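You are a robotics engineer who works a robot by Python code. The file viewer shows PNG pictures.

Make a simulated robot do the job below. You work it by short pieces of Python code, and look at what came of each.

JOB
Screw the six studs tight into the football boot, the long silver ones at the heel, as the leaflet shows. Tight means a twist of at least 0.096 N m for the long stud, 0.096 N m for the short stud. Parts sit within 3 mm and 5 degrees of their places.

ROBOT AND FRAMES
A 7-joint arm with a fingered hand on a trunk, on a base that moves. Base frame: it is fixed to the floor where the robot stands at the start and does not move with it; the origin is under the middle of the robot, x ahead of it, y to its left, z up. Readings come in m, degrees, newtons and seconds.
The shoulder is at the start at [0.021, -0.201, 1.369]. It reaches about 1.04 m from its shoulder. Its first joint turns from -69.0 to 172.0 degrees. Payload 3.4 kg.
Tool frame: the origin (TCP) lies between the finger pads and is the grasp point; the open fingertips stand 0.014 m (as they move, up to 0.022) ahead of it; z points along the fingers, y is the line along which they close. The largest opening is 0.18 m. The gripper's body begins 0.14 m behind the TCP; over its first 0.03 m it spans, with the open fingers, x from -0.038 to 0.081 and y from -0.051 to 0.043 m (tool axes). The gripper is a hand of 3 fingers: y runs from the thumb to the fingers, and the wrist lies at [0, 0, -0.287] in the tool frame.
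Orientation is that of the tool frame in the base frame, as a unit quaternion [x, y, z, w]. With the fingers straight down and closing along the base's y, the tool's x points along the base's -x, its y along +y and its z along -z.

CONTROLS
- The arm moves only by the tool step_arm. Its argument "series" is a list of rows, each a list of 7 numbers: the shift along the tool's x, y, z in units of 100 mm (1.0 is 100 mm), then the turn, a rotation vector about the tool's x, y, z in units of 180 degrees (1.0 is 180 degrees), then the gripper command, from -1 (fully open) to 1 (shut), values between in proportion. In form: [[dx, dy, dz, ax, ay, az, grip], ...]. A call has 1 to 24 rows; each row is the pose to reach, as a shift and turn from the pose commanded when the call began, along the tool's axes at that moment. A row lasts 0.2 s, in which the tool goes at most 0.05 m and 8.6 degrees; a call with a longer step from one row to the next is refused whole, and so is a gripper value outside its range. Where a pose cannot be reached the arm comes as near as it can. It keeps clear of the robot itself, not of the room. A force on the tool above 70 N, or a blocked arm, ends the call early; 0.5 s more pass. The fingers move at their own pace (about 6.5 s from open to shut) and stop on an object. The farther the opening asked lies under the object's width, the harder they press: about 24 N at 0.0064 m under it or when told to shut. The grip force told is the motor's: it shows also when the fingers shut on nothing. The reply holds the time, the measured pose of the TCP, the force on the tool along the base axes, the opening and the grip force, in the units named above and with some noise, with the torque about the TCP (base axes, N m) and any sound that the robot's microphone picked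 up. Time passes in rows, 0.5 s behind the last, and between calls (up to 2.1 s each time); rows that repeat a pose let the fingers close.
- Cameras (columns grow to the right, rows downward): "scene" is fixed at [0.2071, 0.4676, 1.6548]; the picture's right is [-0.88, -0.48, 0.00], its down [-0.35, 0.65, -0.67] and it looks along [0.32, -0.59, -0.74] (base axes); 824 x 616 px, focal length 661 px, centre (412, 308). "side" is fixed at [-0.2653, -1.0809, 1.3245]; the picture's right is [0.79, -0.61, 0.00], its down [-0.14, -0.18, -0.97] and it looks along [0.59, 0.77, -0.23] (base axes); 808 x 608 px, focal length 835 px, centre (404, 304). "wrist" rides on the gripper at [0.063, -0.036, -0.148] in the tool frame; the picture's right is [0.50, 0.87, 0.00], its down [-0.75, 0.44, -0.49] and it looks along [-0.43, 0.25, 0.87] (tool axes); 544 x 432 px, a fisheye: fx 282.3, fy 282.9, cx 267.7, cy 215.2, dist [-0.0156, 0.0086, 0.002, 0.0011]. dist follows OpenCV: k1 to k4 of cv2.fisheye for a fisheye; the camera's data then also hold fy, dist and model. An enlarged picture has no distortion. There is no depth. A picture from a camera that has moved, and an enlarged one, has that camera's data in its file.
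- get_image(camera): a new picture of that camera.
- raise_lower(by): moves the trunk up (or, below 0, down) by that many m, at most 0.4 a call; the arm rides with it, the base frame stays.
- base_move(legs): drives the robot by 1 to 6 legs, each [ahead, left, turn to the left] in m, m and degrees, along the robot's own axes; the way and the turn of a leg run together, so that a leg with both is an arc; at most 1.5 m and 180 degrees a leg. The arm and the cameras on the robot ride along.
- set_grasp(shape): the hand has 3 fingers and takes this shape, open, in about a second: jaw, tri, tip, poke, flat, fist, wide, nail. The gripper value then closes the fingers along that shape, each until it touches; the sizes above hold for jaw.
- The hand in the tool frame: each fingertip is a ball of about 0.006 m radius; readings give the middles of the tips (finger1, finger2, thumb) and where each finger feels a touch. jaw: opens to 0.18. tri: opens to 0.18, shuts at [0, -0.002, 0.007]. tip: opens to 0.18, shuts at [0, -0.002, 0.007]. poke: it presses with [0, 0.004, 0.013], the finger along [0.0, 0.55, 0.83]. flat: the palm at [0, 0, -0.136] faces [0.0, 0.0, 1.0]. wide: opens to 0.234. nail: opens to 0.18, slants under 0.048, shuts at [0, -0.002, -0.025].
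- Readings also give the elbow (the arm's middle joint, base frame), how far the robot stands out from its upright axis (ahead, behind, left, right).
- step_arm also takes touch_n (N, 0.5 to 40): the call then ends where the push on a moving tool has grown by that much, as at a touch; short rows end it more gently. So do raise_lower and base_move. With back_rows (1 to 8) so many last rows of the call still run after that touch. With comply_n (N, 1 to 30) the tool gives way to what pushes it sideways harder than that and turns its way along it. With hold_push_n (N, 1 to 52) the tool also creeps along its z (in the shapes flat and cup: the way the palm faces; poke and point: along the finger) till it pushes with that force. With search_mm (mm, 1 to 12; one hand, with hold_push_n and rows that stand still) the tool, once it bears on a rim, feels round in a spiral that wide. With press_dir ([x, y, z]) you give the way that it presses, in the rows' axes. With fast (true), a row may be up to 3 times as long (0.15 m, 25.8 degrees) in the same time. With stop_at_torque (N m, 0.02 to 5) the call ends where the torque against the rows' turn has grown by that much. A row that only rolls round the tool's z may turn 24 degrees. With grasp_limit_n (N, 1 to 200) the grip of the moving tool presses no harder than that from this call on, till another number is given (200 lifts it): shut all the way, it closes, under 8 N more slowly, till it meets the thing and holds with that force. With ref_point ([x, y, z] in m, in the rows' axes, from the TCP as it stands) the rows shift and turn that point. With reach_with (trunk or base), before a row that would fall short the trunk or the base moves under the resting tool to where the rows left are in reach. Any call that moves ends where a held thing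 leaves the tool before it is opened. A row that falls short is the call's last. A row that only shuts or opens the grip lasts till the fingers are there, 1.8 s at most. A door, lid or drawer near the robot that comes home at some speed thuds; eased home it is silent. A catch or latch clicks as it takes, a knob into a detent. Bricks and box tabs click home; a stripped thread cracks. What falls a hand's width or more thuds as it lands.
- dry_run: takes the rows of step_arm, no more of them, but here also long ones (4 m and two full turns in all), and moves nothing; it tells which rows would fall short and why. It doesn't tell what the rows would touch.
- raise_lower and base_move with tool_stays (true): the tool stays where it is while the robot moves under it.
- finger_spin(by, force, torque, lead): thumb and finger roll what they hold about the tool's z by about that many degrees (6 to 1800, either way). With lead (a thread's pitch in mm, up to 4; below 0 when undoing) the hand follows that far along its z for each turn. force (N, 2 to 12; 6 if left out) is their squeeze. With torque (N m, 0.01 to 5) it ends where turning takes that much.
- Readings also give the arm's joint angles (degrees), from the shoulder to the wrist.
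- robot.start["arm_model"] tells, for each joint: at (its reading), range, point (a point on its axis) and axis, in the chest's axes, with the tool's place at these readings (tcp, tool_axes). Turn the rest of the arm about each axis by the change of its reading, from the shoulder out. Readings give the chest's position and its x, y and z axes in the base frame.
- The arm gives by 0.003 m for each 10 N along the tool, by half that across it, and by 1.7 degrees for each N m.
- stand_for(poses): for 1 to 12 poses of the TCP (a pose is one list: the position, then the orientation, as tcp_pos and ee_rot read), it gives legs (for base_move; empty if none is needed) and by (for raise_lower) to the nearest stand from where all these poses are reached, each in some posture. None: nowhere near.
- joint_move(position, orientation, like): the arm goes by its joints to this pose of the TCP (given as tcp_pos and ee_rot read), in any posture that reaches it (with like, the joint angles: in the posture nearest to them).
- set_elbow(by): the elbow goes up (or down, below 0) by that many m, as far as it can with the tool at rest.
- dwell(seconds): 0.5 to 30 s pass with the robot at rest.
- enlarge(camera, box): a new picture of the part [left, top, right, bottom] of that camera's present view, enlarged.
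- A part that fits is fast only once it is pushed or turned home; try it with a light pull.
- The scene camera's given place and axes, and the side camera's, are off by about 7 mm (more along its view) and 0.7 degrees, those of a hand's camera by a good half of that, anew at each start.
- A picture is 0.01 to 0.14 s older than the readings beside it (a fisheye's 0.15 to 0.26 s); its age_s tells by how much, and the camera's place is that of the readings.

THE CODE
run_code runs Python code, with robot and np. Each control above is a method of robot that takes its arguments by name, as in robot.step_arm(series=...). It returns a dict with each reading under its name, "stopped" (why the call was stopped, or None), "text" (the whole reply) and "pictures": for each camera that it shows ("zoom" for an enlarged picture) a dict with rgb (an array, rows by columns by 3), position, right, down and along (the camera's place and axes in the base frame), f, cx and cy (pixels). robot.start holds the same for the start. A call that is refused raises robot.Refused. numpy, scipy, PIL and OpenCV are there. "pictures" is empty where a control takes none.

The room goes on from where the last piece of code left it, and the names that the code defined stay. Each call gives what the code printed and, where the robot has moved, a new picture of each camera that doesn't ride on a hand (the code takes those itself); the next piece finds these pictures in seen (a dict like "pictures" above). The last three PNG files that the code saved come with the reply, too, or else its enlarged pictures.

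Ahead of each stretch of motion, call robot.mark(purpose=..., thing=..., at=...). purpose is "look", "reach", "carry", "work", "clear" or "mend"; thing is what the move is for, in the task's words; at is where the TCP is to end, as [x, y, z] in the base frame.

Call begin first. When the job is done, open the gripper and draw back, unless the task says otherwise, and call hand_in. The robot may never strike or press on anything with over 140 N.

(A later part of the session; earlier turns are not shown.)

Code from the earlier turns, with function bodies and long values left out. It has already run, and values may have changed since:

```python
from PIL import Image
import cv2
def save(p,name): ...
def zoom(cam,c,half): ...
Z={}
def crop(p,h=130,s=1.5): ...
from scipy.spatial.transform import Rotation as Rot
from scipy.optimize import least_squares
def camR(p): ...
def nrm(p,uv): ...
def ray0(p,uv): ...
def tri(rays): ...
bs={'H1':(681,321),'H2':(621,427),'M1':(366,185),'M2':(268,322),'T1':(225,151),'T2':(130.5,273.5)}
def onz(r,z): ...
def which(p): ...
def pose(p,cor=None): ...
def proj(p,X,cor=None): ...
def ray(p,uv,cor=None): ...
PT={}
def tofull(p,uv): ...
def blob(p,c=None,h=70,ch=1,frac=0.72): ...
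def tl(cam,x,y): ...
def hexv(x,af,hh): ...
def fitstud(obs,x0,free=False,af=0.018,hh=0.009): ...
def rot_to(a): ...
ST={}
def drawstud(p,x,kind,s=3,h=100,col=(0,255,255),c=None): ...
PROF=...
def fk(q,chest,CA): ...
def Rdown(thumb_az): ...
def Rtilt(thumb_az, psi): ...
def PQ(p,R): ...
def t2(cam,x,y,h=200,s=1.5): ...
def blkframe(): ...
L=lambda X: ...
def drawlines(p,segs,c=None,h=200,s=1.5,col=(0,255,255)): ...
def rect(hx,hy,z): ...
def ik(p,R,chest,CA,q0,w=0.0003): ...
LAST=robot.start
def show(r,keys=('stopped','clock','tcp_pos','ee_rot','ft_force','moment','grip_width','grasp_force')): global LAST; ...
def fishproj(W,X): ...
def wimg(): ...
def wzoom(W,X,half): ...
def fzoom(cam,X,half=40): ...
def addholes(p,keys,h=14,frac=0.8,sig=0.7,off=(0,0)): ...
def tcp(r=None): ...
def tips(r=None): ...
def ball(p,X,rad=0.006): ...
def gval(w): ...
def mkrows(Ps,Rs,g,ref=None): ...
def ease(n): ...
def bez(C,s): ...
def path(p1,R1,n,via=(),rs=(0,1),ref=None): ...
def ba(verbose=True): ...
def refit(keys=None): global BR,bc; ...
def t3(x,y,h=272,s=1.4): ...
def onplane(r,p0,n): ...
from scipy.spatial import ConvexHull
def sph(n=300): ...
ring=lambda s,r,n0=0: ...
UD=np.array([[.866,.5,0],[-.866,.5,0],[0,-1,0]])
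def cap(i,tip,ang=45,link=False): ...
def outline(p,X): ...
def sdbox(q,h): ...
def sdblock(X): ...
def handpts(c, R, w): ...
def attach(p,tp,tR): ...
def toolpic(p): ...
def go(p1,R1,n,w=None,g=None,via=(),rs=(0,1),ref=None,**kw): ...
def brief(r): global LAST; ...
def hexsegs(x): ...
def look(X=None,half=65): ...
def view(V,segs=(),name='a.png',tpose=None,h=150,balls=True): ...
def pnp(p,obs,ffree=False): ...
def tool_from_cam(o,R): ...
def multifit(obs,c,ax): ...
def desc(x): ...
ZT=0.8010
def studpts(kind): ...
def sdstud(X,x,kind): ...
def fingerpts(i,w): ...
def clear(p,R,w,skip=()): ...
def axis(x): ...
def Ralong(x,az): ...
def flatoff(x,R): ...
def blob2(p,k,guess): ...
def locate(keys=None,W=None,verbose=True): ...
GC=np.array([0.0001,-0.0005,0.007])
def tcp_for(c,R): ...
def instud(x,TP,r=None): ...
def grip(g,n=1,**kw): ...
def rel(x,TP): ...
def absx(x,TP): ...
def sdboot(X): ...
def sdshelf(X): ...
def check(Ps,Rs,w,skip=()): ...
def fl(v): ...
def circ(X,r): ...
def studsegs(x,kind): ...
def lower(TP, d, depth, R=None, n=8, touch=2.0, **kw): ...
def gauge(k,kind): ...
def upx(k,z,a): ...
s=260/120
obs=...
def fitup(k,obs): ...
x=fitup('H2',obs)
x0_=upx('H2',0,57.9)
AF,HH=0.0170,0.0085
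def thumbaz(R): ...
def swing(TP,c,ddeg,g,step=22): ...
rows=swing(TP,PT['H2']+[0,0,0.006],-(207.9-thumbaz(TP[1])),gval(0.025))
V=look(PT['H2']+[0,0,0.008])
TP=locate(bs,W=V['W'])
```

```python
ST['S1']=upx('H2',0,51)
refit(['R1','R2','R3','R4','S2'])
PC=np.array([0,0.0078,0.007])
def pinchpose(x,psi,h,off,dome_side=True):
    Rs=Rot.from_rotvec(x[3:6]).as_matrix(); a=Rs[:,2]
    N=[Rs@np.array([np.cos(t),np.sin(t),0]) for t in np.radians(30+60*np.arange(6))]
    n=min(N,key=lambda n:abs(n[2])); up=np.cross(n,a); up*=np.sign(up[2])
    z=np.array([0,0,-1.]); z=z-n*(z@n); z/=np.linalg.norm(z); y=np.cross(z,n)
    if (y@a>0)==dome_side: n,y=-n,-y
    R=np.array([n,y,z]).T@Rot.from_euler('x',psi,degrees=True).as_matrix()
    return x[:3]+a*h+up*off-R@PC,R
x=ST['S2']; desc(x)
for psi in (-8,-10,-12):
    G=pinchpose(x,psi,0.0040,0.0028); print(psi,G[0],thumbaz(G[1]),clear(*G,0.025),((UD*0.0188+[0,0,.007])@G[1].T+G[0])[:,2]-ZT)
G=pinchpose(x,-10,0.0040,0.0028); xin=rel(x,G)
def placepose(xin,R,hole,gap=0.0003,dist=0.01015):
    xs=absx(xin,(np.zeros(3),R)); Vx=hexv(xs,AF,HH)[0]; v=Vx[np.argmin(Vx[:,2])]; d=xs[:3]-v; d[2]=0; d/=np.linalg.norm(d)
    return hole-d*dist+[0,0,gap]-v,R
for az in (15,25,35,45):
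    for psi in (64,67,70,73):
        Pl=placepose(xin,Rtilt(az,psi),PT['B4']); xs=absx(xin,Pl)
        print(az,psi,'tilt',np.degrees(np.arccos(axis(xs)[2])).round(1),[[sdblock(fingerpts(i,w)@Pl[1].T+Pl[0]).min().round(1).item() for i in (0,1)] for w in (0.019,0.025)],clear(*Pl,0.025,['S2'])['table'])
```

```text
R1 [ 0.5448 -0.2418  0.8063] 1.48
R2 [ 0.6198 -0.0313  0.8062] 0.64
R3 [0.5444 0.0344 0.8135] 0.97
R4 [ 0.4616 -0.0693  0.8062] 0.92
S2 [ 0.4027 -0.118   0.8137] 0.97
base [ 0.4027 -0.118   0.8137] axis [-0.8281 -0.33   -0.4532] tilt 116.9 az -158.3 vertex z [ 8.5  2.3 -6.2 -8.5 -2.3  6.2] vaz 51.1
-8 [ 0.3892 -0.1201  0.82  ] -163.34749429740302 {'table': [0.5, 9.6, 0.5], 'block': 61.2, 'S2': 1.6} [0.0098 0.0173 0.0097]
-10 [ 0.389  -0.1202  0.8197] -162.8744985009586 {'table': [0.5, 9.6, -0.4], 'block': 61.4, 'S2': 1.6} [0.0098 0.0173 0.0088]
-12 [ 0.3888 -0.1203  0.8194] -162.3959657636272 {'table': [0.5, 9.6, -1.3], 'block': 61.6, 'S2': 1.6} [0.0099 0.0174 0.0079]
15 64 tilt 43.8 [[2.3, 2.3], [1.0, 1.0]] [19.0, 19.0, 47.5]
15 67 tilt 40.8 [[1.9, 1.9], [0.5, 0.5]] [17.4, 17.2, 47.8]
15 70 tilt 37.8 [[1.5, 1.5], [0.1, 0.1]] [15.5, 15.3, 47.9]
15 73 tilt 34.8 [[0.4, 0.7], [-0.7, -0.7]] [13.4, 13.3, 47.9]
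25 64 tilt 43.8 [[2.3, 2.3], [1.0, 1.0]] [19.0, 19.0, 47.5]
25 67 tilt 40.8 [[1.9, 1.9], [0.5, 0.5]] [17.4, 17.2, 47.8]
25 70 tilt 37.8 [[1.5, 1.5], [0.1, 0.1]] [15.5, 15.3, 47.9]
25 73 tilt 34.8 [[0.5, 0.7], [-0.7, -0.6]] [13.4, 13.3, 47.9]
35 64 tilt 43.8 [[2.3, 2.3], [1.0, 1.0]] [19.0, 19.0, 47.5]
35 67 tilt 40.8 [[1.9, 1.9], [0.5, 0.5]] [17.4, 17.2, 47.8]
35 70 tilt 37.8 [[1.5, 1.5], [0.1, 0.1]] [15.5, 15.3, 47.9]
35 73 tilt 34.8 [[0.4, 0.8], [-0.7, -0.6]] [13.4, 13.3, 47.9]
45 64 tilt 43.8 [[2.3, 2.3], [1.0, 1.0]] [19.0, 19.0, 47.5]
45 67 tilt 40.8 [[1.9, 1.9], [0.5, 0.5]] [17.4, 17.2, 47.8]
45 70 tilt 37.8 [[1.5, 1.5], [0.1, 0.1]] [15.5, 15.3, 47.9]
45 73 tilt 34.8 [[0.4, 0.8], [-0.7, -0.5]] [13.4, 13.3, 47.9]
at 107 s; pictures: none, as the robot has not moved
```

```python
G=pinchpose(ST['S2'],-12,0.0040,0.0028); tgt=G[0]+[0,0,0.014]
Ps,Rs=path(tgt,G[1],18,[TP[0]+[0,0,0.09],np.array([0.42,0.02,1.06]),tgt+[0,0,0.12]],(0.15,0.9),TP)
check(Ps,Rs,0.025)
rows=[[0,0,0,0,0,0,gval(0.025)]]+mkrows(Ps,Rs,gval(0.025),TP)
d=robot.dry_run(series=rows)['text']; print(d)
assert d.startswith('every row')
robot.mark(purpose='clear',thing='first long silver stud',at=fl(TP[0]))
grip(gval(0.025))
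robot.mark(purpose='reach',thing='second long silver stud',at=fl(G[0]))
brief(robot.step_arm(series=rows[1:]))
V=look(ST['S2'][:3]); TP=locate(W=V['W']); print('err mm',(TP[0]-tgt)*1000,np.degrees(Rot.from_matrix(TP[1]@G[1].T).as_rotvec()))
view(V,hexsegs(ST['S2']),tpose=TP,h=200)
Image.fromarray(np.hstack([drawlines(fzoom(c,PT['H2']+[0,0,.008]),[circ(PT['H1'],0.0045)],h=200,s=1.6) for c in ('scene','side')])).save('b.png')
```

```text
table min 12.7 [172, 182, 197, 212, 220, 221, 216, 206, 190, 169, 145, 119, 92, 66, 44, 27, 16, 13]
  block min 65.0 
  S1 min 3.3 [3, 5, 10]
  boot min 5.4 [5, 16, 31, 45, 53, 55, 58, 72, 89, 110, 131, 146, 161, 173, 180, 182, 183, 183]
  shelf min 141.1 
  S2 min 3.7 [23, 12, 6, 4]
would fall short: row 11, 12, 13, 14, 15, 16 (row 11: joint 4, 6 at its end (1 is at the shoulder); short by 0.04 m and 2.0 degrees; another posture of the arm reaches the last pose; with reach_with the robot looks for a place from which the rows are in reach)
fingertips at the last pose, as now bent (base frame): [[0.393, -0.108, 0.826], [0.399, -0.128, 0.832], [0.377, -0.124, 0.826]]
Traceback (most recent call last):
  File "code37", line 6, in <module>
    assert d.startswith('every row')
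           ~~~~~~~~~~~~^^^^^^^^^^^^^
AssertionError
at 107 s; pictures: scene, side
```

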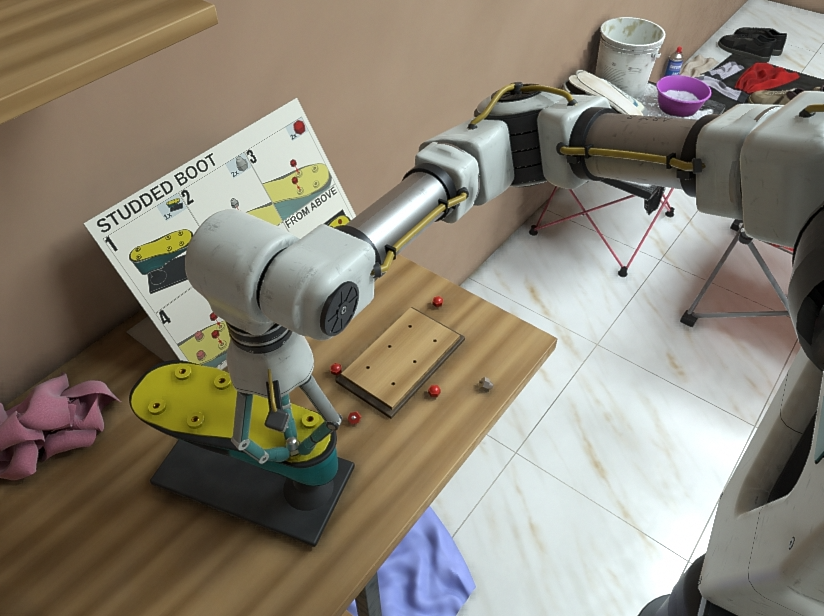

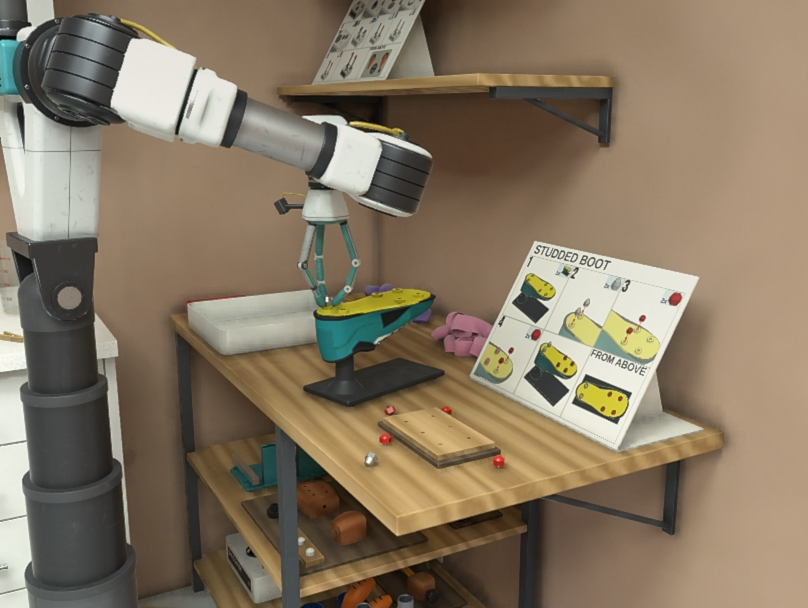

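```python
def chest(): return np.array(LAST['chest position']),np.array(LAST['chest axes']).T
def iktrack(Ps,Rs,q=None,dz=0,pr=True):
    q=np.array(LAST['joint angles']) if q is None else q; ch,CA=chest(); ch=ch+[0,0,dz]
    for p,R in zip(Ps,Rs):
        q,e=ik(p,R,ch,CA,q); pts=fk(q,ch,CA)[2]
        if pr: print(q.round(0),round(e,3),'elb',pts[3].round(2),'wr',pts[5].round(2),'d',np.linalg.norm(pts[5]-pts[1]).round(3))
    return q
Ps,Rs=path(tgt,G[1],18,[TP[0]+[0,0,0.10],np.array([0.52,0.0,1.04]),tgt+[0.02,0,0.06]],(0.4,1),TP)
check(Ps,Rs,0.025); q=iktrack(Ps[1::2],Rs[1::2])
print(robot.dry_run(series=mkrows(Ps,Rs,1,TP))['text'])
xin=rel(ST['S2'],G); Pl=placepose(xin,Rtilt(30,72),PT['B4'])
def flip(P0_,P1_,n,lift,yaw_dir=None,ts=(0.0,1.0),ys=(0.0,1.0)):
    """tool z goes along the great circle, the roll about z is spread over the way"""
    (p0,R0),(p1,R1)=P0_,P1_; z0,z1=R0[:,2],R1[:,2]; v=np.cross(z0,z1); ang=np.arctan2(np.linalg.norm(v),z0@z1); v=v/max(np.linalg.norm(v),1e-9)
    roll=Rot.from_matrix((Rot.from_rotvec(v*ang).as_matrix()@R0).T@R1).as_rotvec()[2]
    if yaw_dir and np.sign(roll)!=yaw_dir: roll+=yaw_dir*2*np.pi
    t=np.arange(1,n+1)/n; Ps=[];Rs=[]
    def tr(s,a=0.15):
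        s=np.clip(s,0,1); return (s*s/(2*a) if s<a else (1-a)-(1-s)**2/(2*a) if s>1-a else s-a/2)/(1-a)
    for s in t:
        Ps.append(bez([p0,p0+lift[0],p1+lift[1],p1],tr(s)))
        Rs.append(Rot.from_rotvec(v*ang*tr((s-ts[0])/(ts[1]-ts[0]))).as_matrix()@R0@Rot.from_euler('z',roll*tr((s-ys[0])/(ys[1]-ys[0]))).as_matrix())
    print('tilt',np.degrees(ang).round(),'roll',np.degrees(roll).round(),'max step',max(np.degrees(Rot.from_matrix(a.T@b).magnitude()) for a,b in zip([R0]+Rs[:-1],Rs)).round(1))
    return Ps,Rs
for yd in (-1,1):
    P2,R2=flip(G,(Pl[0]+[0,0,.008],Pl[1]),30,[np.array([0.02,0,.07]),np.array([0,0,.07])],yd,(0.1,1),(0.03,0.92))
    iktrack(P2[2::3],R2[2::3],q); check(P2,R2,0.019,['S2'])
    print(robot.dry_run(series=mkrows(list(Ps[1::2])+[G[0]]+P2[2::3],list(Rs[1::2])+[G[1]]+R2[2::3],1,TP))['text'])
```

```text
table min 12.7 [172, 182, 197, 211, 217, 215, 206, 191, 172, 150, 126, 103, 80, 58, 40, 25, 16, 13]
  block min 65.0 
  S1 min 3.3 [3, 5, 10, 20]
  boot min 5.2 [5, 15, 30, 44, 51, 48, 43, 52, 64, 84, 101, 120, 141, 159, 171, 179, 182, 183]
  shelf min 134.4 
  S2 min 3.7 [21, 11, 5, 4]
[ 69.  25. -80. 115.  73. -98.  74.] 0.0 elb [ 0.4  -0.16  1.24] wr [0.52 0.19 1.29] d 0.509
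[  71.   29.  -77.  118.   76. -100.   74.] 0.0 elb [ 0.4  -0.18  1.26] wr [0.52 0.16 1.31] d 0.494
[  70.   37.  -76.  124.   78. -100.   71.] 0.0 elb [ 0.37 -0.23  1.27] wr [0.51 0.1  1.32] d 0.466
[ 67.  48. -77. 130.  75. -96.  66.] 0.0 elb [ 0.33 -0.29  1.26] wr [0.49 0.04 1.29] d 0.435
[ 61.  58. -81. 136.  63. -92.  63.] 0.0 elb [ 0.27 -0.33  1.26] wr [ 0.44 -0.01  1.25] d 0.394
[ 53.  66. -87. 140.  47. -86.  62.] 0.0 elb [ 0.22 -0.36  1.26] wr [ 0.39 -0.04  1.2 ] d 0.367
[ 46.  70. -92. 139.  32. -80.  63.] 0.0 elb [ 0.18 -0.38  1.26] wr [ 0.35 -0.07  1.16] d 0.359
[ 41.  70. -95. 137.  22. -76.  66.] 0.0 elb [ 0.17 -0.38  1.25] wr [ 0.32 -0.07  1.12] d 0.362
[ 39.  70. -96. 136.  19. -76.  67.] 0.0 elb [ 0.17 -0.38  1.24] wr [ 0.31 -0.07  1.11] d 0.366
every row is in reach
fingertips at the last pose, as now bent (base frame): [[0.393, -0.108, 0.826], [0.399, -0.128, 0.832], [0.377, -0.124, 0.826]]
tilt 65.0 roll -183.0 max step 8.5
[ 40.  69. -97. 135.  19. -75.  63.] 0.0 elb [ 0.17 -0.37  1.24] wr [ 0.32 -0.07  1.1 ] d 0.372
[ 43.  72. -99. 137.  18. -72.  42.] 0.0 elb [ 0.16 -0.38  1.26] wr [ 0.32 -0.08  1.12] d 0.359
[  44.   78. -102.  137.   10.  -61.   20.] 0.0 elb [ 0.14 -0.4   1.29] wr [ 0.3  -0.11  1.13] d 0.349
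[  44.   83. -104.  134.   -1.  -48.    1.] 0.0 elb [ 0.11 -0.4   1.31] wr [ 0.29 -0.15  1.12] d 0.352
[  44.   86. -105.  129.  -15.  -35.  -13.] 0.0 elb [ 0.1  -0.41  1.32] wr [ 0.28 -0.18  1.11] d 0.369
[  43.   87. -104.  119.  -41.  -24.  -12.] 0.001 elb [ 0.1  -0.41  1.33] wr [ 0.28 -0.21  1.09] d 0.397
[  44.   85. -103.  108.  -79.  -20.    2.] 0.001 elb [ 0.1  -0.41  1.32] wr [ 0.27 -0.24  1.05] d 0.433
[  45.   82. -105.   99. -103.  -28.    4.] 0.0 elb [ 0.12 -0.4   1.3 ] wr [ 0.27 -0.26  1.01] d 0.479
[  43.   76. -106.   90. -112.  -40.    1.] 0.0 elb [ 0.14 -0.39  1.27] wr [ 0.27 -0.28  0.96] d 0.527
[  41.   74. -106.   85. -114.  -45.    3.] 0.0 elb [ 0.15 -0.39  1.26] wr [ 0.27 -0.29  0.94] d 0.547
  table min 0.2 [0, 3, 8, 14, 21, 27, 34, 39, 44, 48, 52, 55, 58, 60, 61, 61, 62, 61, 59, 57, 54, 52, 50, 47, 43, 38, 32, 27, 24, 23]
  block min 8.6 [64, 63, 62, 60, 60, 60, 59, 59, 58, 58, 59, 58, 56, 56, 54, 51, 48, 46, 43, 40, 38, 35, 32, 30, 26, 21, 16, 12, 10, 9]
  boot min 184.6 
  shelf min 382.3 
every row is in reach
fingertips at the last pose, as now bent (base frame): [[0.511, -0.161, 0.841], [0.5, -0.142, 0.84], [0.51, -0.149, 0.859]]
tilt 65.0 roll 177.0 max step 8.3
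[ 39.  69. -96. 135.  19. -75.  71.] 0.0 elb [ 0.17 -0.37  1.24] wr [ 0.32 -0.07  1.1 ] d 0.372
[ 37.  72. -92. 137.  18. -73.  89.] 0.0 elb [ 0.15 -0.38  1.25] wr [ 0.32 -0.08  1.12] d 0.359
[ 32.  78. -89. 137.  10. -62. 114.] 0.0 elb [ 0.13 -0.4   1.28] wr [ 0.3  -0.11  1.13] d 0.349
[ 28.  83. -87. 135.   1. -49. 142.] 0.0 elb [ 0.1 -0.4  1.3] wr [ 0.29 -0.15  1.13] d 0.352
[ -1.  85. -59. 129. -11. -36. 172.] 0.004 elb [ 0.08 -0.41  1.31] wr [ 0.28 -0.18  1.11] d 0.369
[-40.  68. -12. 126.  -3. -26. 172.] 0.001 elb [-0.01 -0.38  1.23] wr [ 0.28 -0.21  1.09] d 0.397
[-40.  56.  -6. 122.  11. -16. 172.] 0.0 elb [-0.05 -0.34  1.19] wr [ 0.27 -0.24  1.05] d 0.434
[-38.  53.  -6. 117.  32.  -6. 172.] 0.0 elb [-0.05 -0.33  1.17] wr [ 0.27 -0.26  1.01] d 0.479
[-31.  60. -18. 109.  48.  12. 172.] 0.001 elb [-0.02 -0.35  1.18] wr [ 0.27 -0.28  0.96] d 0.527
[-26.  62. -27. 105.  50.  21. 172.] 0.0 elb [ 0.01 -0.36  1.19] wr [ 0.27 -0.29  0.94] d 0.547
  table min 0.2 [0, 3, 7, 13, 20, 26, 32, 38, 43, 48, 53, 57, 60, 61, 62, 62, 61, 61, 58, 56, 53, 50, 48, 45, 42, 37, 32, 27, 24, 23]
  block min 8.6 [64, 63, 64, 64, 65, 65, 62, 61, 59, 59, 59, 58, 57, 55, 53, 51, 48, 46, 43, 40, 38, 35, 32, 29, 26, 21, 16, 12, 10, 9]
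  boot min 180.1 
  shelf min 382.4 
every row is in reach
fingertips at the last pose, as now bent (base frame): [[0.511, -0.161, 0.841], [0.5, -0.142, 0.84], [0.51, -0.149, 0.859]]
at 107 s; pictures: scene, side
```

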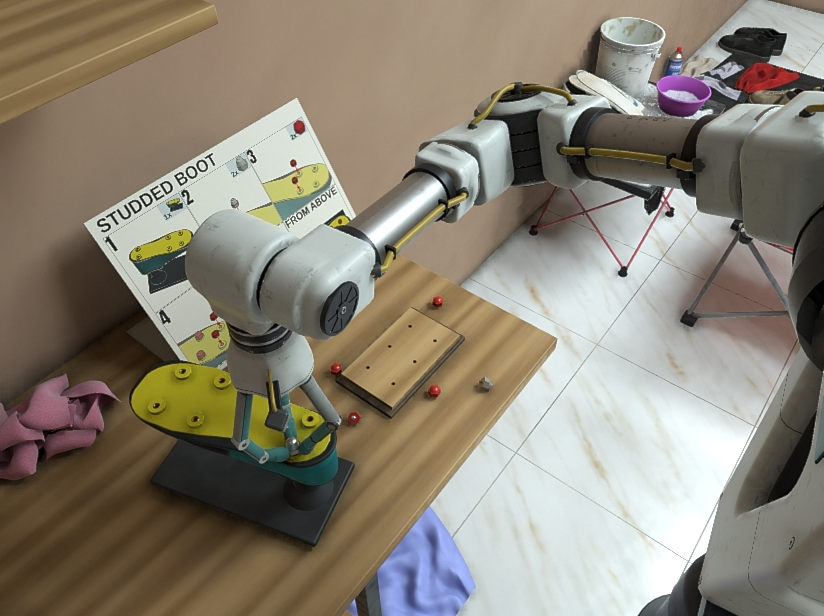

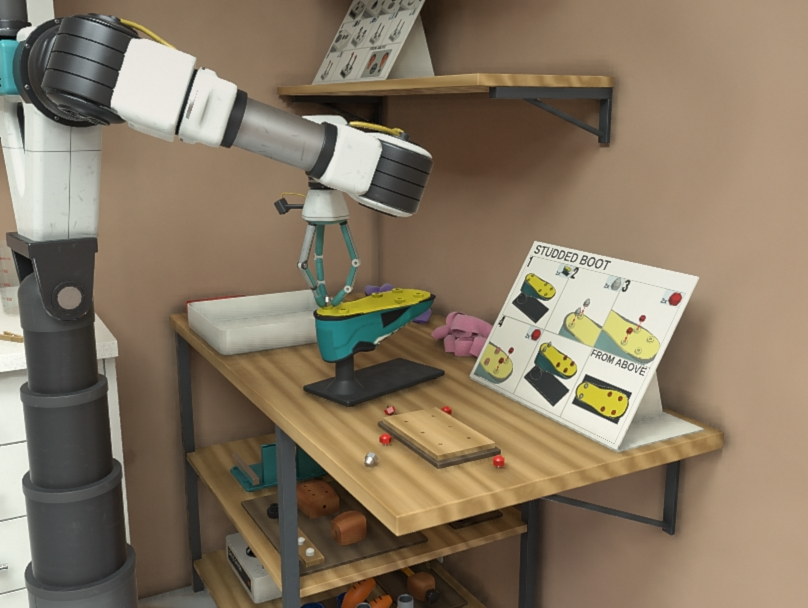

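```python
robot.mark(purpose='clear',thing='first long silver stud',at=fl(TP[0]))
grip(gval(0.025))
robot.mark(purpose='reach',thing='second long silver stud',at=fl(G[0]))
tgt=G[0]+[0,0,0.017]
go(tgt,G[1],18,w=0.025,via=[TP[0]+[0,0,0.10],np.array([0.52,0.0,1.04]),tgt+[0.02,0,0.06]],rs=(0.4,1),ref=TP)
V=look(ST['S2'][:3]); TP=locate(W=V['W']); print('err mm',(TP[0]-tgt)*1000,np.degrees(Rot.from_matrix(TP[1]@G[1].T).as_rotvec()))
view(V,hexsegs(ST['S2']),tpose=TP,h=200)
Image.fromarray(np.hstack([drawlines(fzoom(c,PT['H2']+[0,0,.008]),[circ(PT['H1'],0.0045)],h=200,s=1.6) for c in ('scene','side')])).save('b.png')
```

```text
clock: 108.5
tcp_pos: [0.5202, 0.1901, 0.9862]
ee_rot: [0.624, 0.782, 0.0, -0.003]
ft_force: [0.2, -0.1, 0.2]
mean force: [0.67, -0.44, -0.17]
moment: [-0.03, -0.03, 0.03]
grip_width: 0.0249
grasp_force: 0.1
fingertips: [[0.0159, 0.0087, 0.0073], [-0.0159, 0.0104, 0.0072], [0.0, -0.0183, 0.0071]]
joint angles: [68.3, 23.9, -81.0, 113.7, 71.7, -97.6, 74.3]
elbow: [0.4009, -0.1564, 1.2374]
joints allow a turn about the tool's z of: [100.0, -250.0]
--
clock: 112.6
tcp_pos: [0.3881, -0.1177, 0.8374]
ee_rot: [0.594, 0.79, 0.011, 0.155]
ft_force: [-0.2, 0.4, -0.2]
moment: [0.0, 0.02, 0.04]
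grip_width: 0.0236
grasp_force: 0.1
fingertips: [[0.0159, 0.0087, 0.0073], [-0.0159, 0.0104, 0.0072], [0.0005, -0.0195, 0.0085]]
joint angles: [40.0, 68.5, -96.2, 136.8, 19.4, -78.7, 67.6]
elbow: [0.1689, -0.3765, 1.2351]
joints allow a turn about the tool's z of: [110.0, -250.0]
--
located by ['B1', 'B3', 'B4', 'B5', 'B6'] res [ 0.2  0.3 -0.5 -1.   0.3  0.4 -0.6  0.2  0.5  0. ] true [ 0.389  -0.1186  0.8394] true-read mm [ 0.9 -0.9  2. ] [-0.12  0.02  0.04]
err mm [0.2023 1.7316 3.019 ] [-0.1694  0.0623 -0.0493]
at 113 s; pictures: scene, side, a.png, b.png
```

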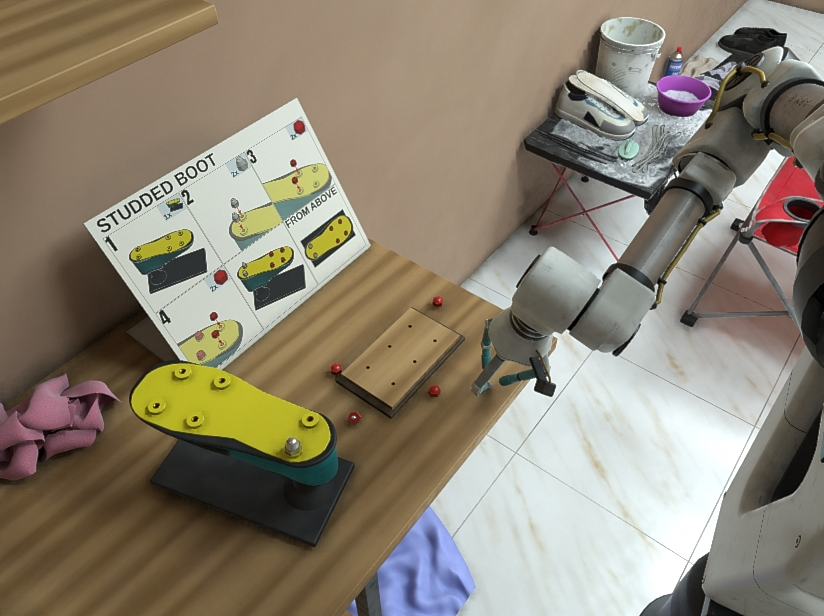

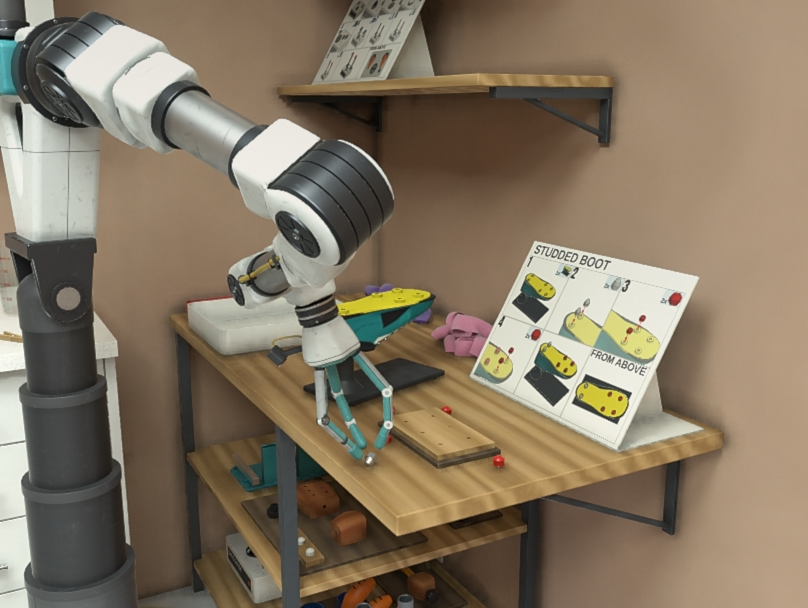

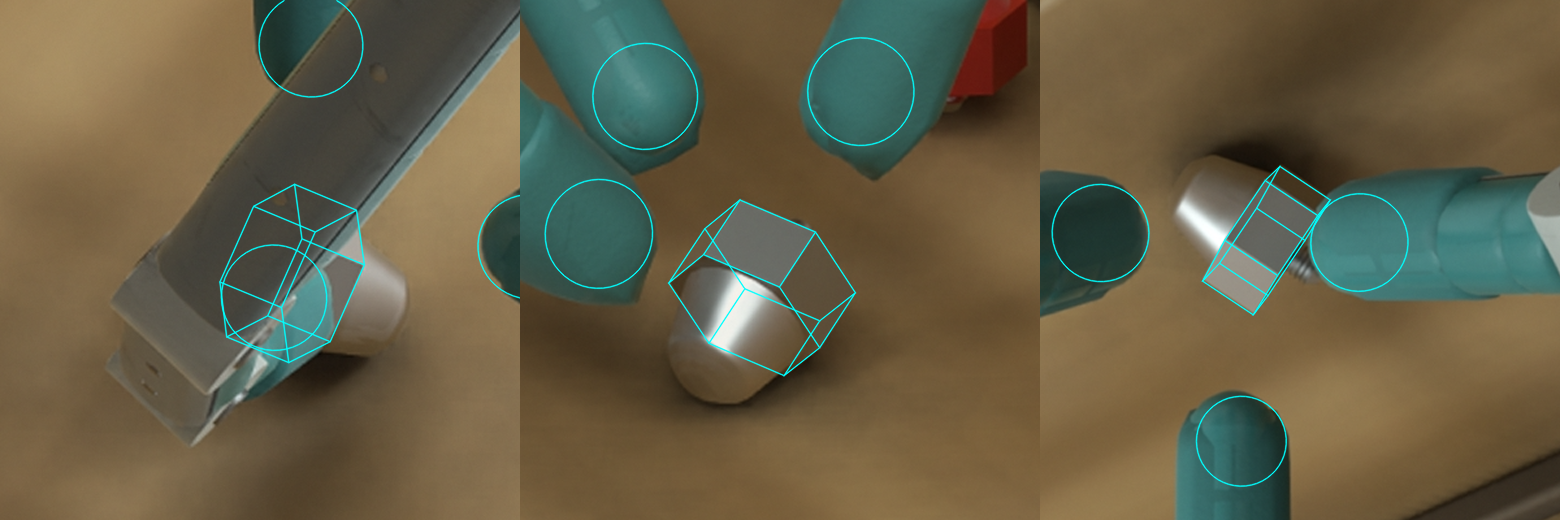

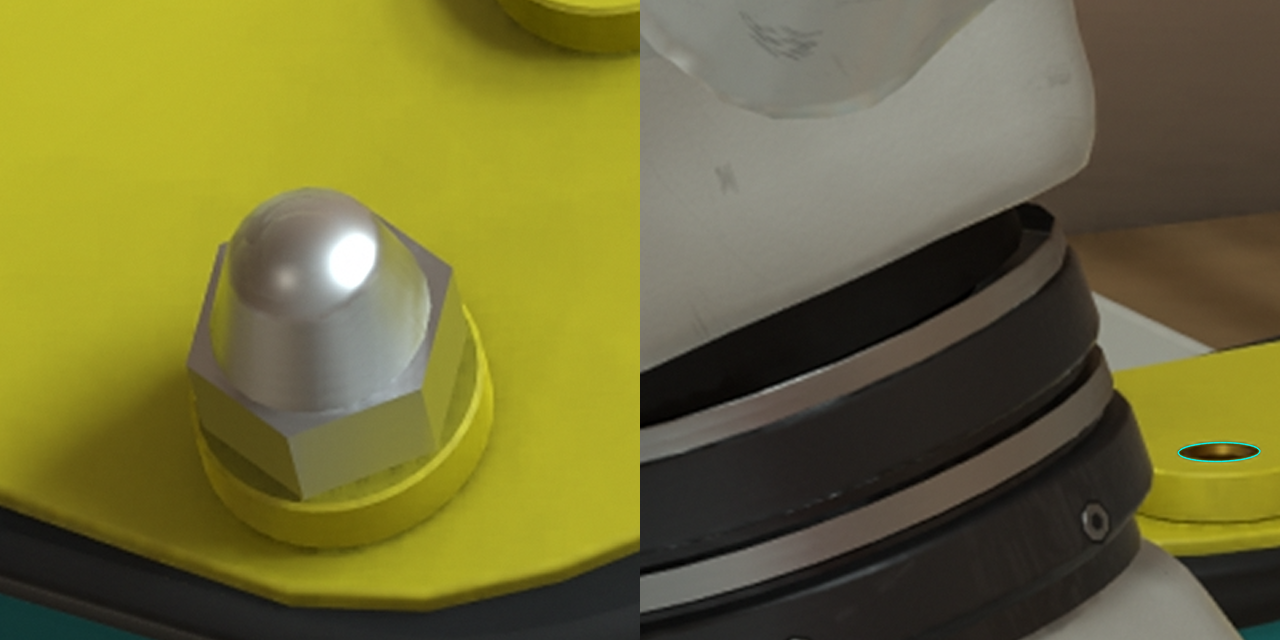

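```python
go(G[0],G[1],8,w=0.025,via=[G[0]+[0,0,0.012]],ref=TP,touch_n=3)
x=ST['S2']; V=look(x[:3]); TP=locate(W=V['W']); print('err mm',(TP[0]-G[0])*1000)
def pinchinfo(x,TP):
    Rs=Rot.from_rotvec(x[3:6]).as_matrix(); c=TP[0]+TP[1]@PC-x[:3]; n=TP[1][:,0]; up=np.cross(n,Rs[:,2]); up*=np.sign(up[2])
    print('pinch centre: along n',round(c@n*1000,1),'h',round(c@Rs[:,2]*1000,1),'up',round(c@up*1000,1))
pinchinfo(x,TP); instud(x,TP); view(V,hexsegs(x),tpose=TP,h=180)
```

```text
clock: 114.4
tcp_pos: [0.3867, -0.1216, 0.8194]
ee_rot: [0.594, 0.79, 0.011, 0.155]
ft_force: [-1.2, 0.0, 2.1]
moment: [-0.01, 0.07, 0.0]
grip_width: 0.0237
grasp_force: 0.1
fingertips: [[0.0159, 0.0087, 0.0073], [-0.0159, 0.0104, 0.0072], [0.0005, -0.0195, 0.0085]]
touch: [-, -, [0.0036, -0.0207, 0.0143]]
joint angles: [38.5, 67.8, -96.6, 134.2, 17.7, -76.7, 67.9]
elbow: [0.1688, -0.3748, 1.2309]
joints allow a turn about the tool's z of: [200.0, -260.0]
--
located by ['B1', 'B4', 'B6'] res [ 0.2  0.3  0.3  0.3 -0.3 -0.5] true [ 0.3878 -0.1214  0.82  ] true-read mm [1.1 0.2 0.6] [-0.11 -0.02  0.07]
err mm [-1.062  -1.0617  0.6279]
pinch centre: along n -0.9 h 5.0 up 3.8
tips in stud frame: r [15.3 17.   9.8] ang [-12.  10.  28.] h [ 4.2  2.5 31.6] centre [ 5.3 -0.7 12.8] over table [10.1 18.   6.9]
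at 114 s; pictures: scene, side, a.png
```

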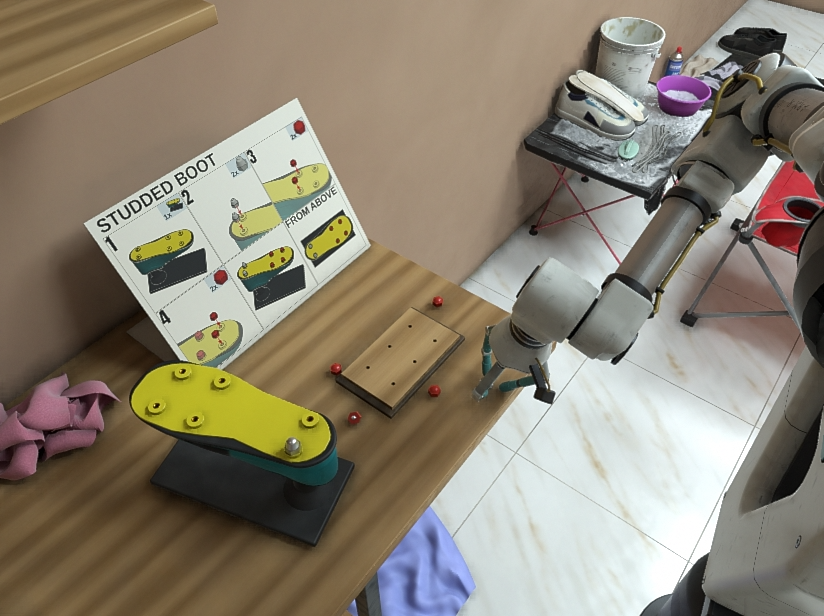

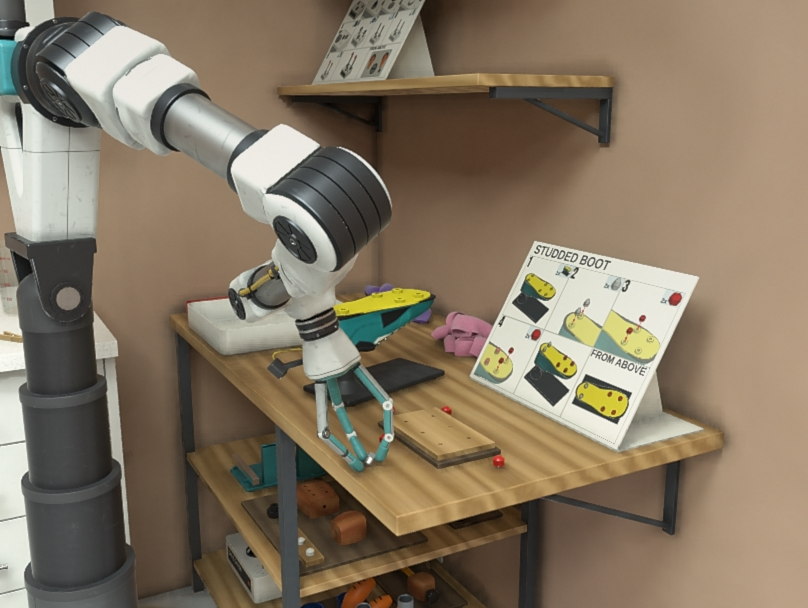

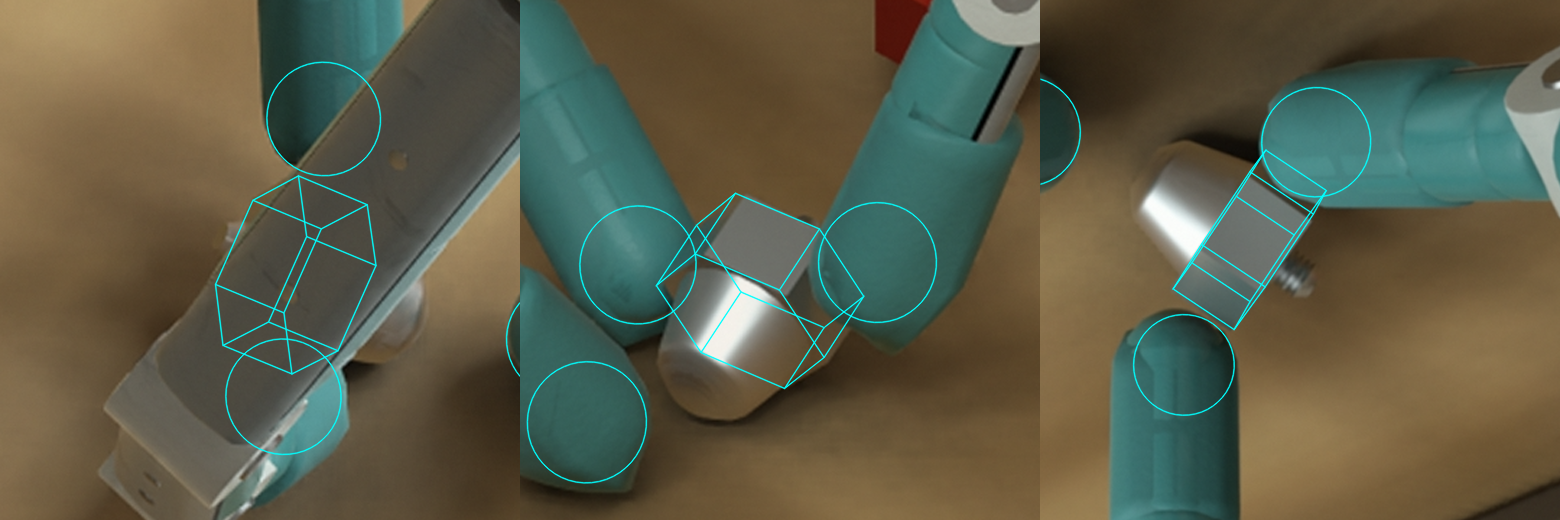

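```python
G=pinchpose(x,-10.5,0.0042,0.0031)
cmd=(TP[0]-[0,0,0.0005],TP[1])
Ps,Rs=path(G[0],G[1],2,ref=cmd); rows=mkrows(Ps,Rs,gval(0.025),cmd); rows.append(rows[-1][:6]+[gval(0.016)])
brief(robot.step_arm(series=rows,grasp_limit_n=7))
V=look(x[:3]); TP=locate(W=V['W']); pinchinfo(x,TP); instud(x,TP); view(V,hexsegs(x),tpose=TP,h=180,balls=False)
```

```text
clock: 115.8
tcp_pos: [0.3879, -0.12, 0.8183]
ee_rot: [0.594, 0.791, 0.003, 0.146]
ft_force: [0.4, -0.6, 0.1]
moment: [-0.03, 0.0, 0.03]
grip_width: 0.0198
grasp_force: 6.6
fingertips: [[0.0139, 0.0054, 0.0064], [-0.0135, 0.0054, 0.0073], [0.0001, -0.0119, 0.0048]]
touch: [[0.0092, 0.0054, 0.0065], [-0.009, 0.0058, 0.0068], [-0.0003, -0.0084, 0.0079]]
joint angles: [39.3, 67.2, -96.1, 133.9, 20.4, -77.2, 66.8]
elbow: [0.173, -0.373, 1.2281]
joints allow a turn about the tool's z of: [200.0, -260.0]
--
located by ['B1', 'B3', 'B4', 'B6'] res [ 0.1 -0.1  0.1 -0.6  0.1  0.5 -0.1  0.1] true [ 0.3887 -0.1195  0.8192] true-read mm [0.8 0.5 0.9] [-0.06  0.03  0.08]
pinch centre: along n 0.9 h 4.2 up 2.6
tips in stud frame: r [15.3 13.  10.6] ang [-15.  13. -25.] h [ 6.3  6.5 22.3] centre [ 5.8  1.  11.7] over table [ 9.8 15.2 11.4]
at 116 s; pictures: scene, side, a.png
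```

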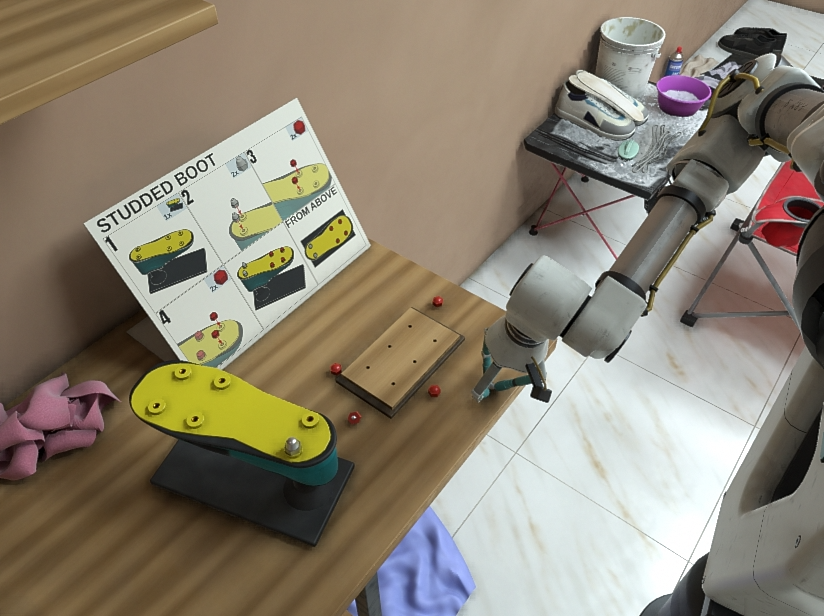

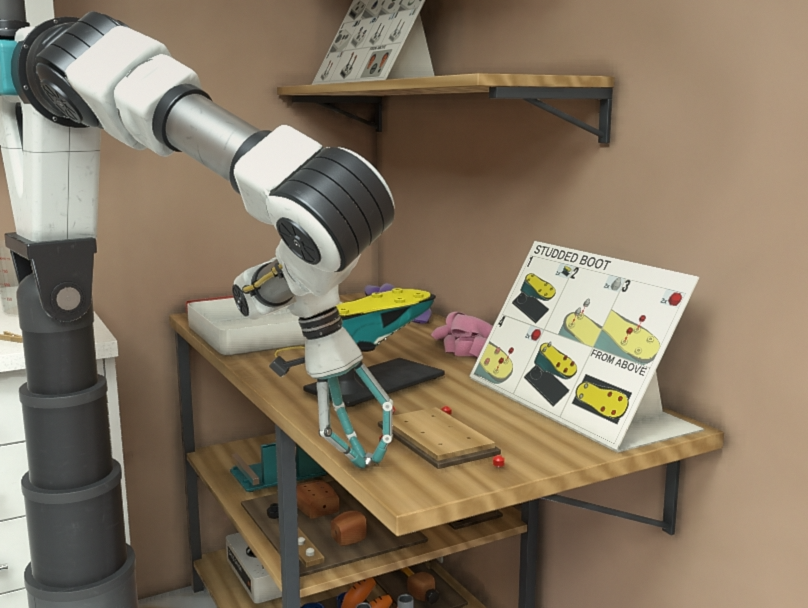

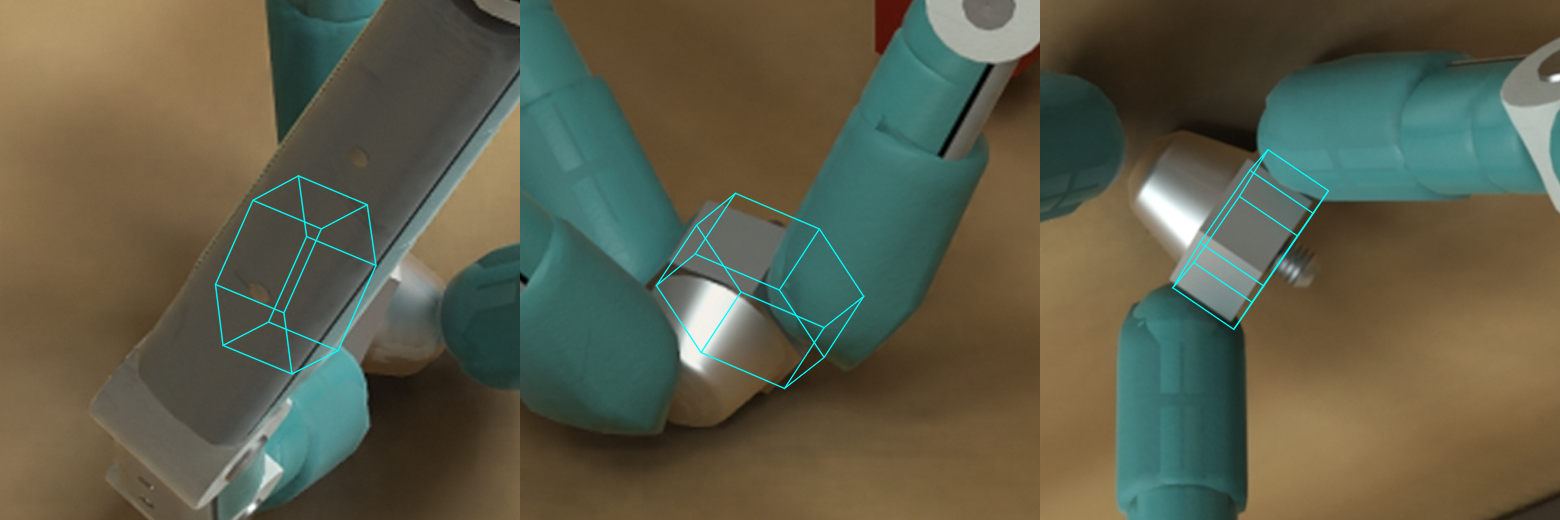

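```python
from scipy.ndimage import map_coordinates
def model_edges(x,kind,p,step=0.0007):
    """visible edge samples (stud frame): points, tangents"""
    R=Rot.from_rotvec(x[3:6]).as_matrix(); o=R.T@(pose(p)[0]-x[:3]); Vx=hexv(np.zeros(6),AF,HH); P=[];T=[]
    fn=[np.array([np.cos(t),np.sin(t),0]) for t in np.radians(30+60*np.arange(6))]
    vis=[(o-Vx[0,i])@fn[i]/np.linalg.norm(o)>0.02 for i in range(6)]; vb=o[2]<0; vt=o[2]>HH
    def seg(a,b):
        n=max(int(np.linalg.norm(b-a)/step),3)
        for t in np.linspace(0.12,0.88,n): P.append(a+(b-a)*t);T.append((b-a)/np.linalg.norm(b-a))
    for i in range(6):
        j=(i+1)%6
        if vis[i] or vb: seg(Vx[0,i],Vx[0,j])
        if vis[i] or vt: seg(Vx[1,i],Vx[1,j])
        if vis[i] or vis[i-1]: seg(Vx[0,i],Vx[1,i])
    for prof in (PROF[kind][3:],PROF[kind][:3]):
        a=np.linspace(0,2*np.pi,36,endpoint=False); Q=np.vstack([np.c_[r*np.cos(a),r*np.sin(a),z+0*a] for r,z in prof])
        h=ConvexHull(proj(p,Q@R.T+x[:3])).vertices
        for i,j in zip(h,np.roll(h,-1)):
            if Q[i,2]==Q[j,2] and (abs(Q[i,2])<1e-6 or abs(Q[i,2]-HH)<2e-4): continue
            L_=np.linalg.norm(Q[i]-Q[j])
            if L_>0.002: seg(Q[i],Q[j])
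            else: P.append((Q[i]+Q[j])/2);T.append((Q[j]-Q[i])/L_)
    P=np.array(P);T=np.array(T); d=o-P; d/=np.linalg.norm(d,axis=1)[:,None]
    ok=np.ones(len(P),bool)
    for s in np.arange(0.001,0.02,0.001): ok&=sdstud(P+d*s,np.zeros(6),kind)>-0.15
    return P[ok],T[ok]
def tealmask(im):
    f=cv2.GaussianBlur(im,(0,0),1).astype(float); m=((f[...,1]>f[...,0]*1.35)&(f[...,2]>f[...,0]*0.9)).astype(np.uint8); return m
def edgefit(pics,x,kind,rngs=(10,7,5,3,3),free=None,prior=None,verbose=True):
    x=np.array(x,float); ims=[cv2.GaussianBlur(p['rgb'].astype(np.float32),(0,0),0.8) for p in pics]; ms=[tealmask(p['rgb']) for p in pics]
    for rg in rngs:
        D=[]
        for p,im,m in zip(pics,ims,ms):
            P,T=model_edges(x,kind,p); R=Rot.from_rotvec(x[3:6]).as_matrix()
            u=proj(p,P@R.T+x[:3]); t=proj(p,(P+T*1e-4)@R.T+x[:3])-u; t/=np.linalg.norm(t,axis=1)[:,None]; n=np.c_[-t[:,1],t[:,0]]
            s=np.arange(-rg-1,rg+1.01,0.5); G_=0
            for k in (-1.5,0,1.5):
                U=u[:,None]+n[:,None]*s[None,:,None]+t[:,None]*k-.5
                G_=G_+np.stack([map_coordinates(im[...,c],[U[...,1],U[...,0]],order=1,mode='nearest') for c in range(3)],-1)/3
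            g=np.linalg.norm(G_[:,2:]-G_[:,:-2],axis=-1); s=s[1:-1]
            sc_=np.sqrt(g)*np.exp(-0.5*(s/(rg*1.1))**2); sc_[:,1:-1]*=(g[:,1:-1]>=g[:,2:])&(g[:,1:-1]>=g[:,:-2]); sc_[:,[0,-1]]=0
            j=sc_.argmax(1); mu=u+n*s[j][:,None]
            tm=lambda U:map_coordinates(m,[U[:,1]-.5,U[:,0]-.5],order=0,mode='nearest')
            ok=(g[np.arange(len(j)),j]>3)&(sc_.max(1)>0)&(tm(mu+2.5*n)+tm(mu-2.5*n)+tm(u)==0)
            D.append((p,P[ok],n[ok],mu[ok]))
        x0=x.copy()
        def mk(v): return np.r_[x0[:3]+v[:3],(Rot.from_rotvec(v[3:])*Rot.from_rotvec(x0[3:])).as_rotvec()]
        fr=np.ones(6) if free is None else np.array(free,float)
        def f(v):
            y=mk(v*fr); R=Rot.from_rotvec(y[3:]).as_matrix()
            return np.concatenate([((proj(p,P@R.T+y[:3])-mu)*n).sum(1) for p,P,n,mu in D if len(P)]+[v[:3]/0.002,v[3:]/0.15])
        so=least_squares(f,np.zeros(6),x_scale=[1e-3]*3+[.1]*3,loss='cauchy',f_scale=max(rg/3,0.8)); x=mk(so.x*fr)
    if verbose: print('edge pts',[len(d[1]) for d in D],'median res',np.median(np.abs(so.fun)).round(2))
    return x
def pics3(V,TP,cams=('scene','side','wrist')): return [V[c] if c!='wrist' else attach(V[c],*TP) for c in cams]
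def rollx(x,deg): return np.r_[x[:3],(Rot.from_rotvec(x[3:6])*Rot.from_euler('z',deg,degrees=True)).as_rotvec()]
s=260/180; pw=attach(V['wrist'],*TP)
obs=[(V['side'],0,t2('side',708-520,200,180,s)),(V['side'],1,t2('side',672-520,260,180,s)),(V['side'],1,t2('side',752-520,283,180,s)),
     (pw,1,t3(1198-1040,228,180,s)),(pw,0,t3(1258-1040,268,180,s)),(pw,1,t3(1170-1040,277,180,s)),(pw,0,t3(1233-1040,320,180,s))]
for a in (-10,10):
    s_=fitstud(obs,rollx(x,a),False,AF,HH); print(a,s_.cost)
    if a==-10 or s_.cost<best.cost: best=s_
x2=edgefit(pics3(V,TP,('side','wrist')),best.x,'S',rngs=(5,4,3)); desc(x2); instud(x2,TP)
xin=rel(x2,TP); print(xin[:3],axis(xin))
view(V,studsegs(x2,'S'),tpose=TP,h=150,balls=False)
```

```text
-10 239.28260910572726
10 23.825354729677112
edge pts [55, 172] median res 0.42
base [ 0.4013 -0.1173  0.8137] axis [-0.8263 -0.3333 -0.4539] tilt 117.0 az -158.0 vertex z [ 8.3  1.8 -6.5 -8.3 -1.8  6.5] vaz 46.2
tips in stud frame: r [14.2 13.7  9.8] ang [-16.   6.  27.] h [ 5.4  5.7 21.5] centre [ 5.1 -0.2 10.9] over table [ 9.8 15.2 11.4]
[0.0001 0.0115 0.0078] [-0.0006 -0.9548  0.2973]
at 116 s; pictures: a.png
```

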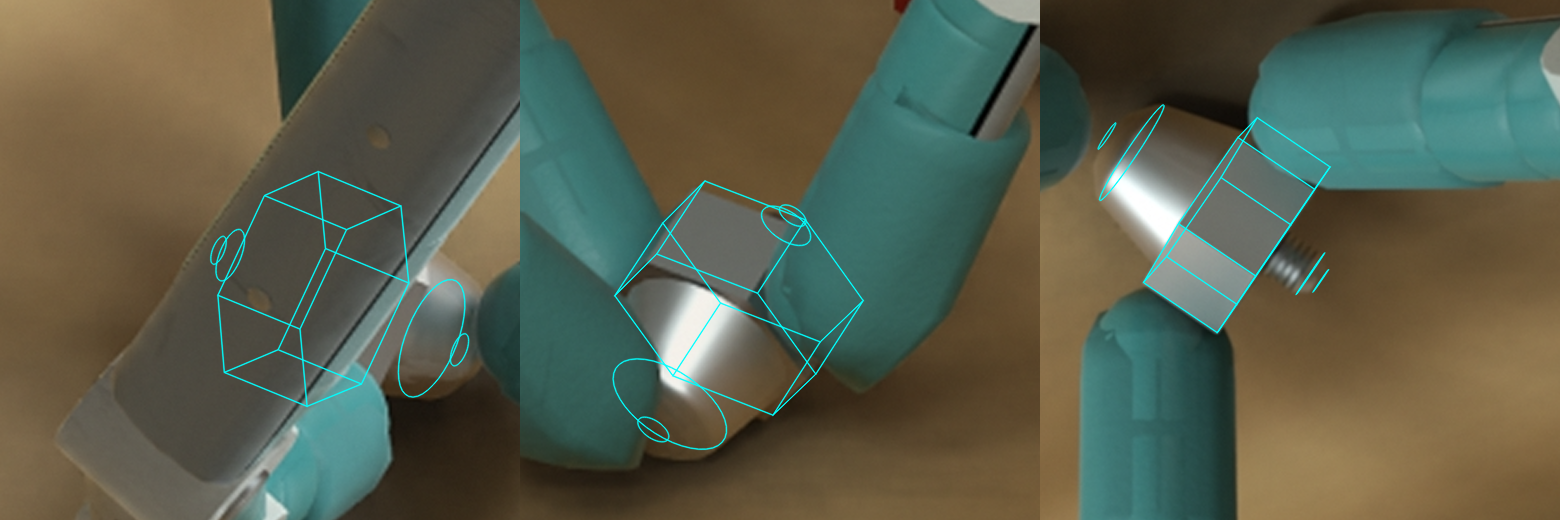

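```python
Pl=placepose(xin,Rtilt(30,72),PT['B4'])
P2,R2=flip(TP,(Pl[0]+[0,0,.010],Pl[1]),31,[np.array([0.02,0,.06]),np.array([0,0,.06])],-1,(0.1,1),(0.03,0.92))
robot.mark(purpose='carry',thing='second long silver stud, turned over into a hole of the block',at=fl(Pl[0]))
brief(robot.step_arm(series=mkrows(P2[:7],R2[:7],gval(0.016),TP)))
V=look(); TP=locate(W=V['W']); x3=edgefit(pics3(V,TP,('side','wrist')),absx(xin,TP),'S'); xin2=rel(x3,TP); print(xin2[:3],axis(xin2))
view(V,studsegs(x3,'S'),tpose=TP,h=150,balls=False)
```

```text
tilt 66.0 roll -183.0 max step 8.3
clock: 118.8
tcp_pos: [0.4049, -0.1219, 0.8453]
ee_rot: [0.354, 0.921, 0.001, 0.165]
ft_force: [-0.2, -0.6, -1.2]
moment: [0.04, 0.0, 0.0]
grip_width: 0.0212
grasp_force: 7.2
fingertips: [[0.0125, 0.0058, 0.0058], [-0.0133, 0.0061, 0.0057], [0.0008, -0.011, 0.004]]
touch: [[0.0081, 0.0058, 0.007], [-0.0094, 0.0053, 0.0075], [-0.0002, -0.0076, 0.009]]
joint angles: [43.1, 71.7, -98.6, 136.5, 18.0, -71.9, 36.0]
elbow: [0.1626, -0.3833, 1.2539]
joints allow a turn about the tool's z of: [140.0, -220.0]
--
located by ['B2', 'B5', 'B6'] res [ 0.3  0.1 -0.2  0.3 -0.1 -0.2] true [ 0.4057 -0.1218  0.8464] true-read mm [0.8 0.1 1.1] [-0.01 -0.03  0.03]
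edge pts [69, 139] median res 0.47
[-0.0001  0.0102  0.0073] [ 0.0113 -0.9206  0.3904]
at 119 s; pictures: scene, side, a.png
```

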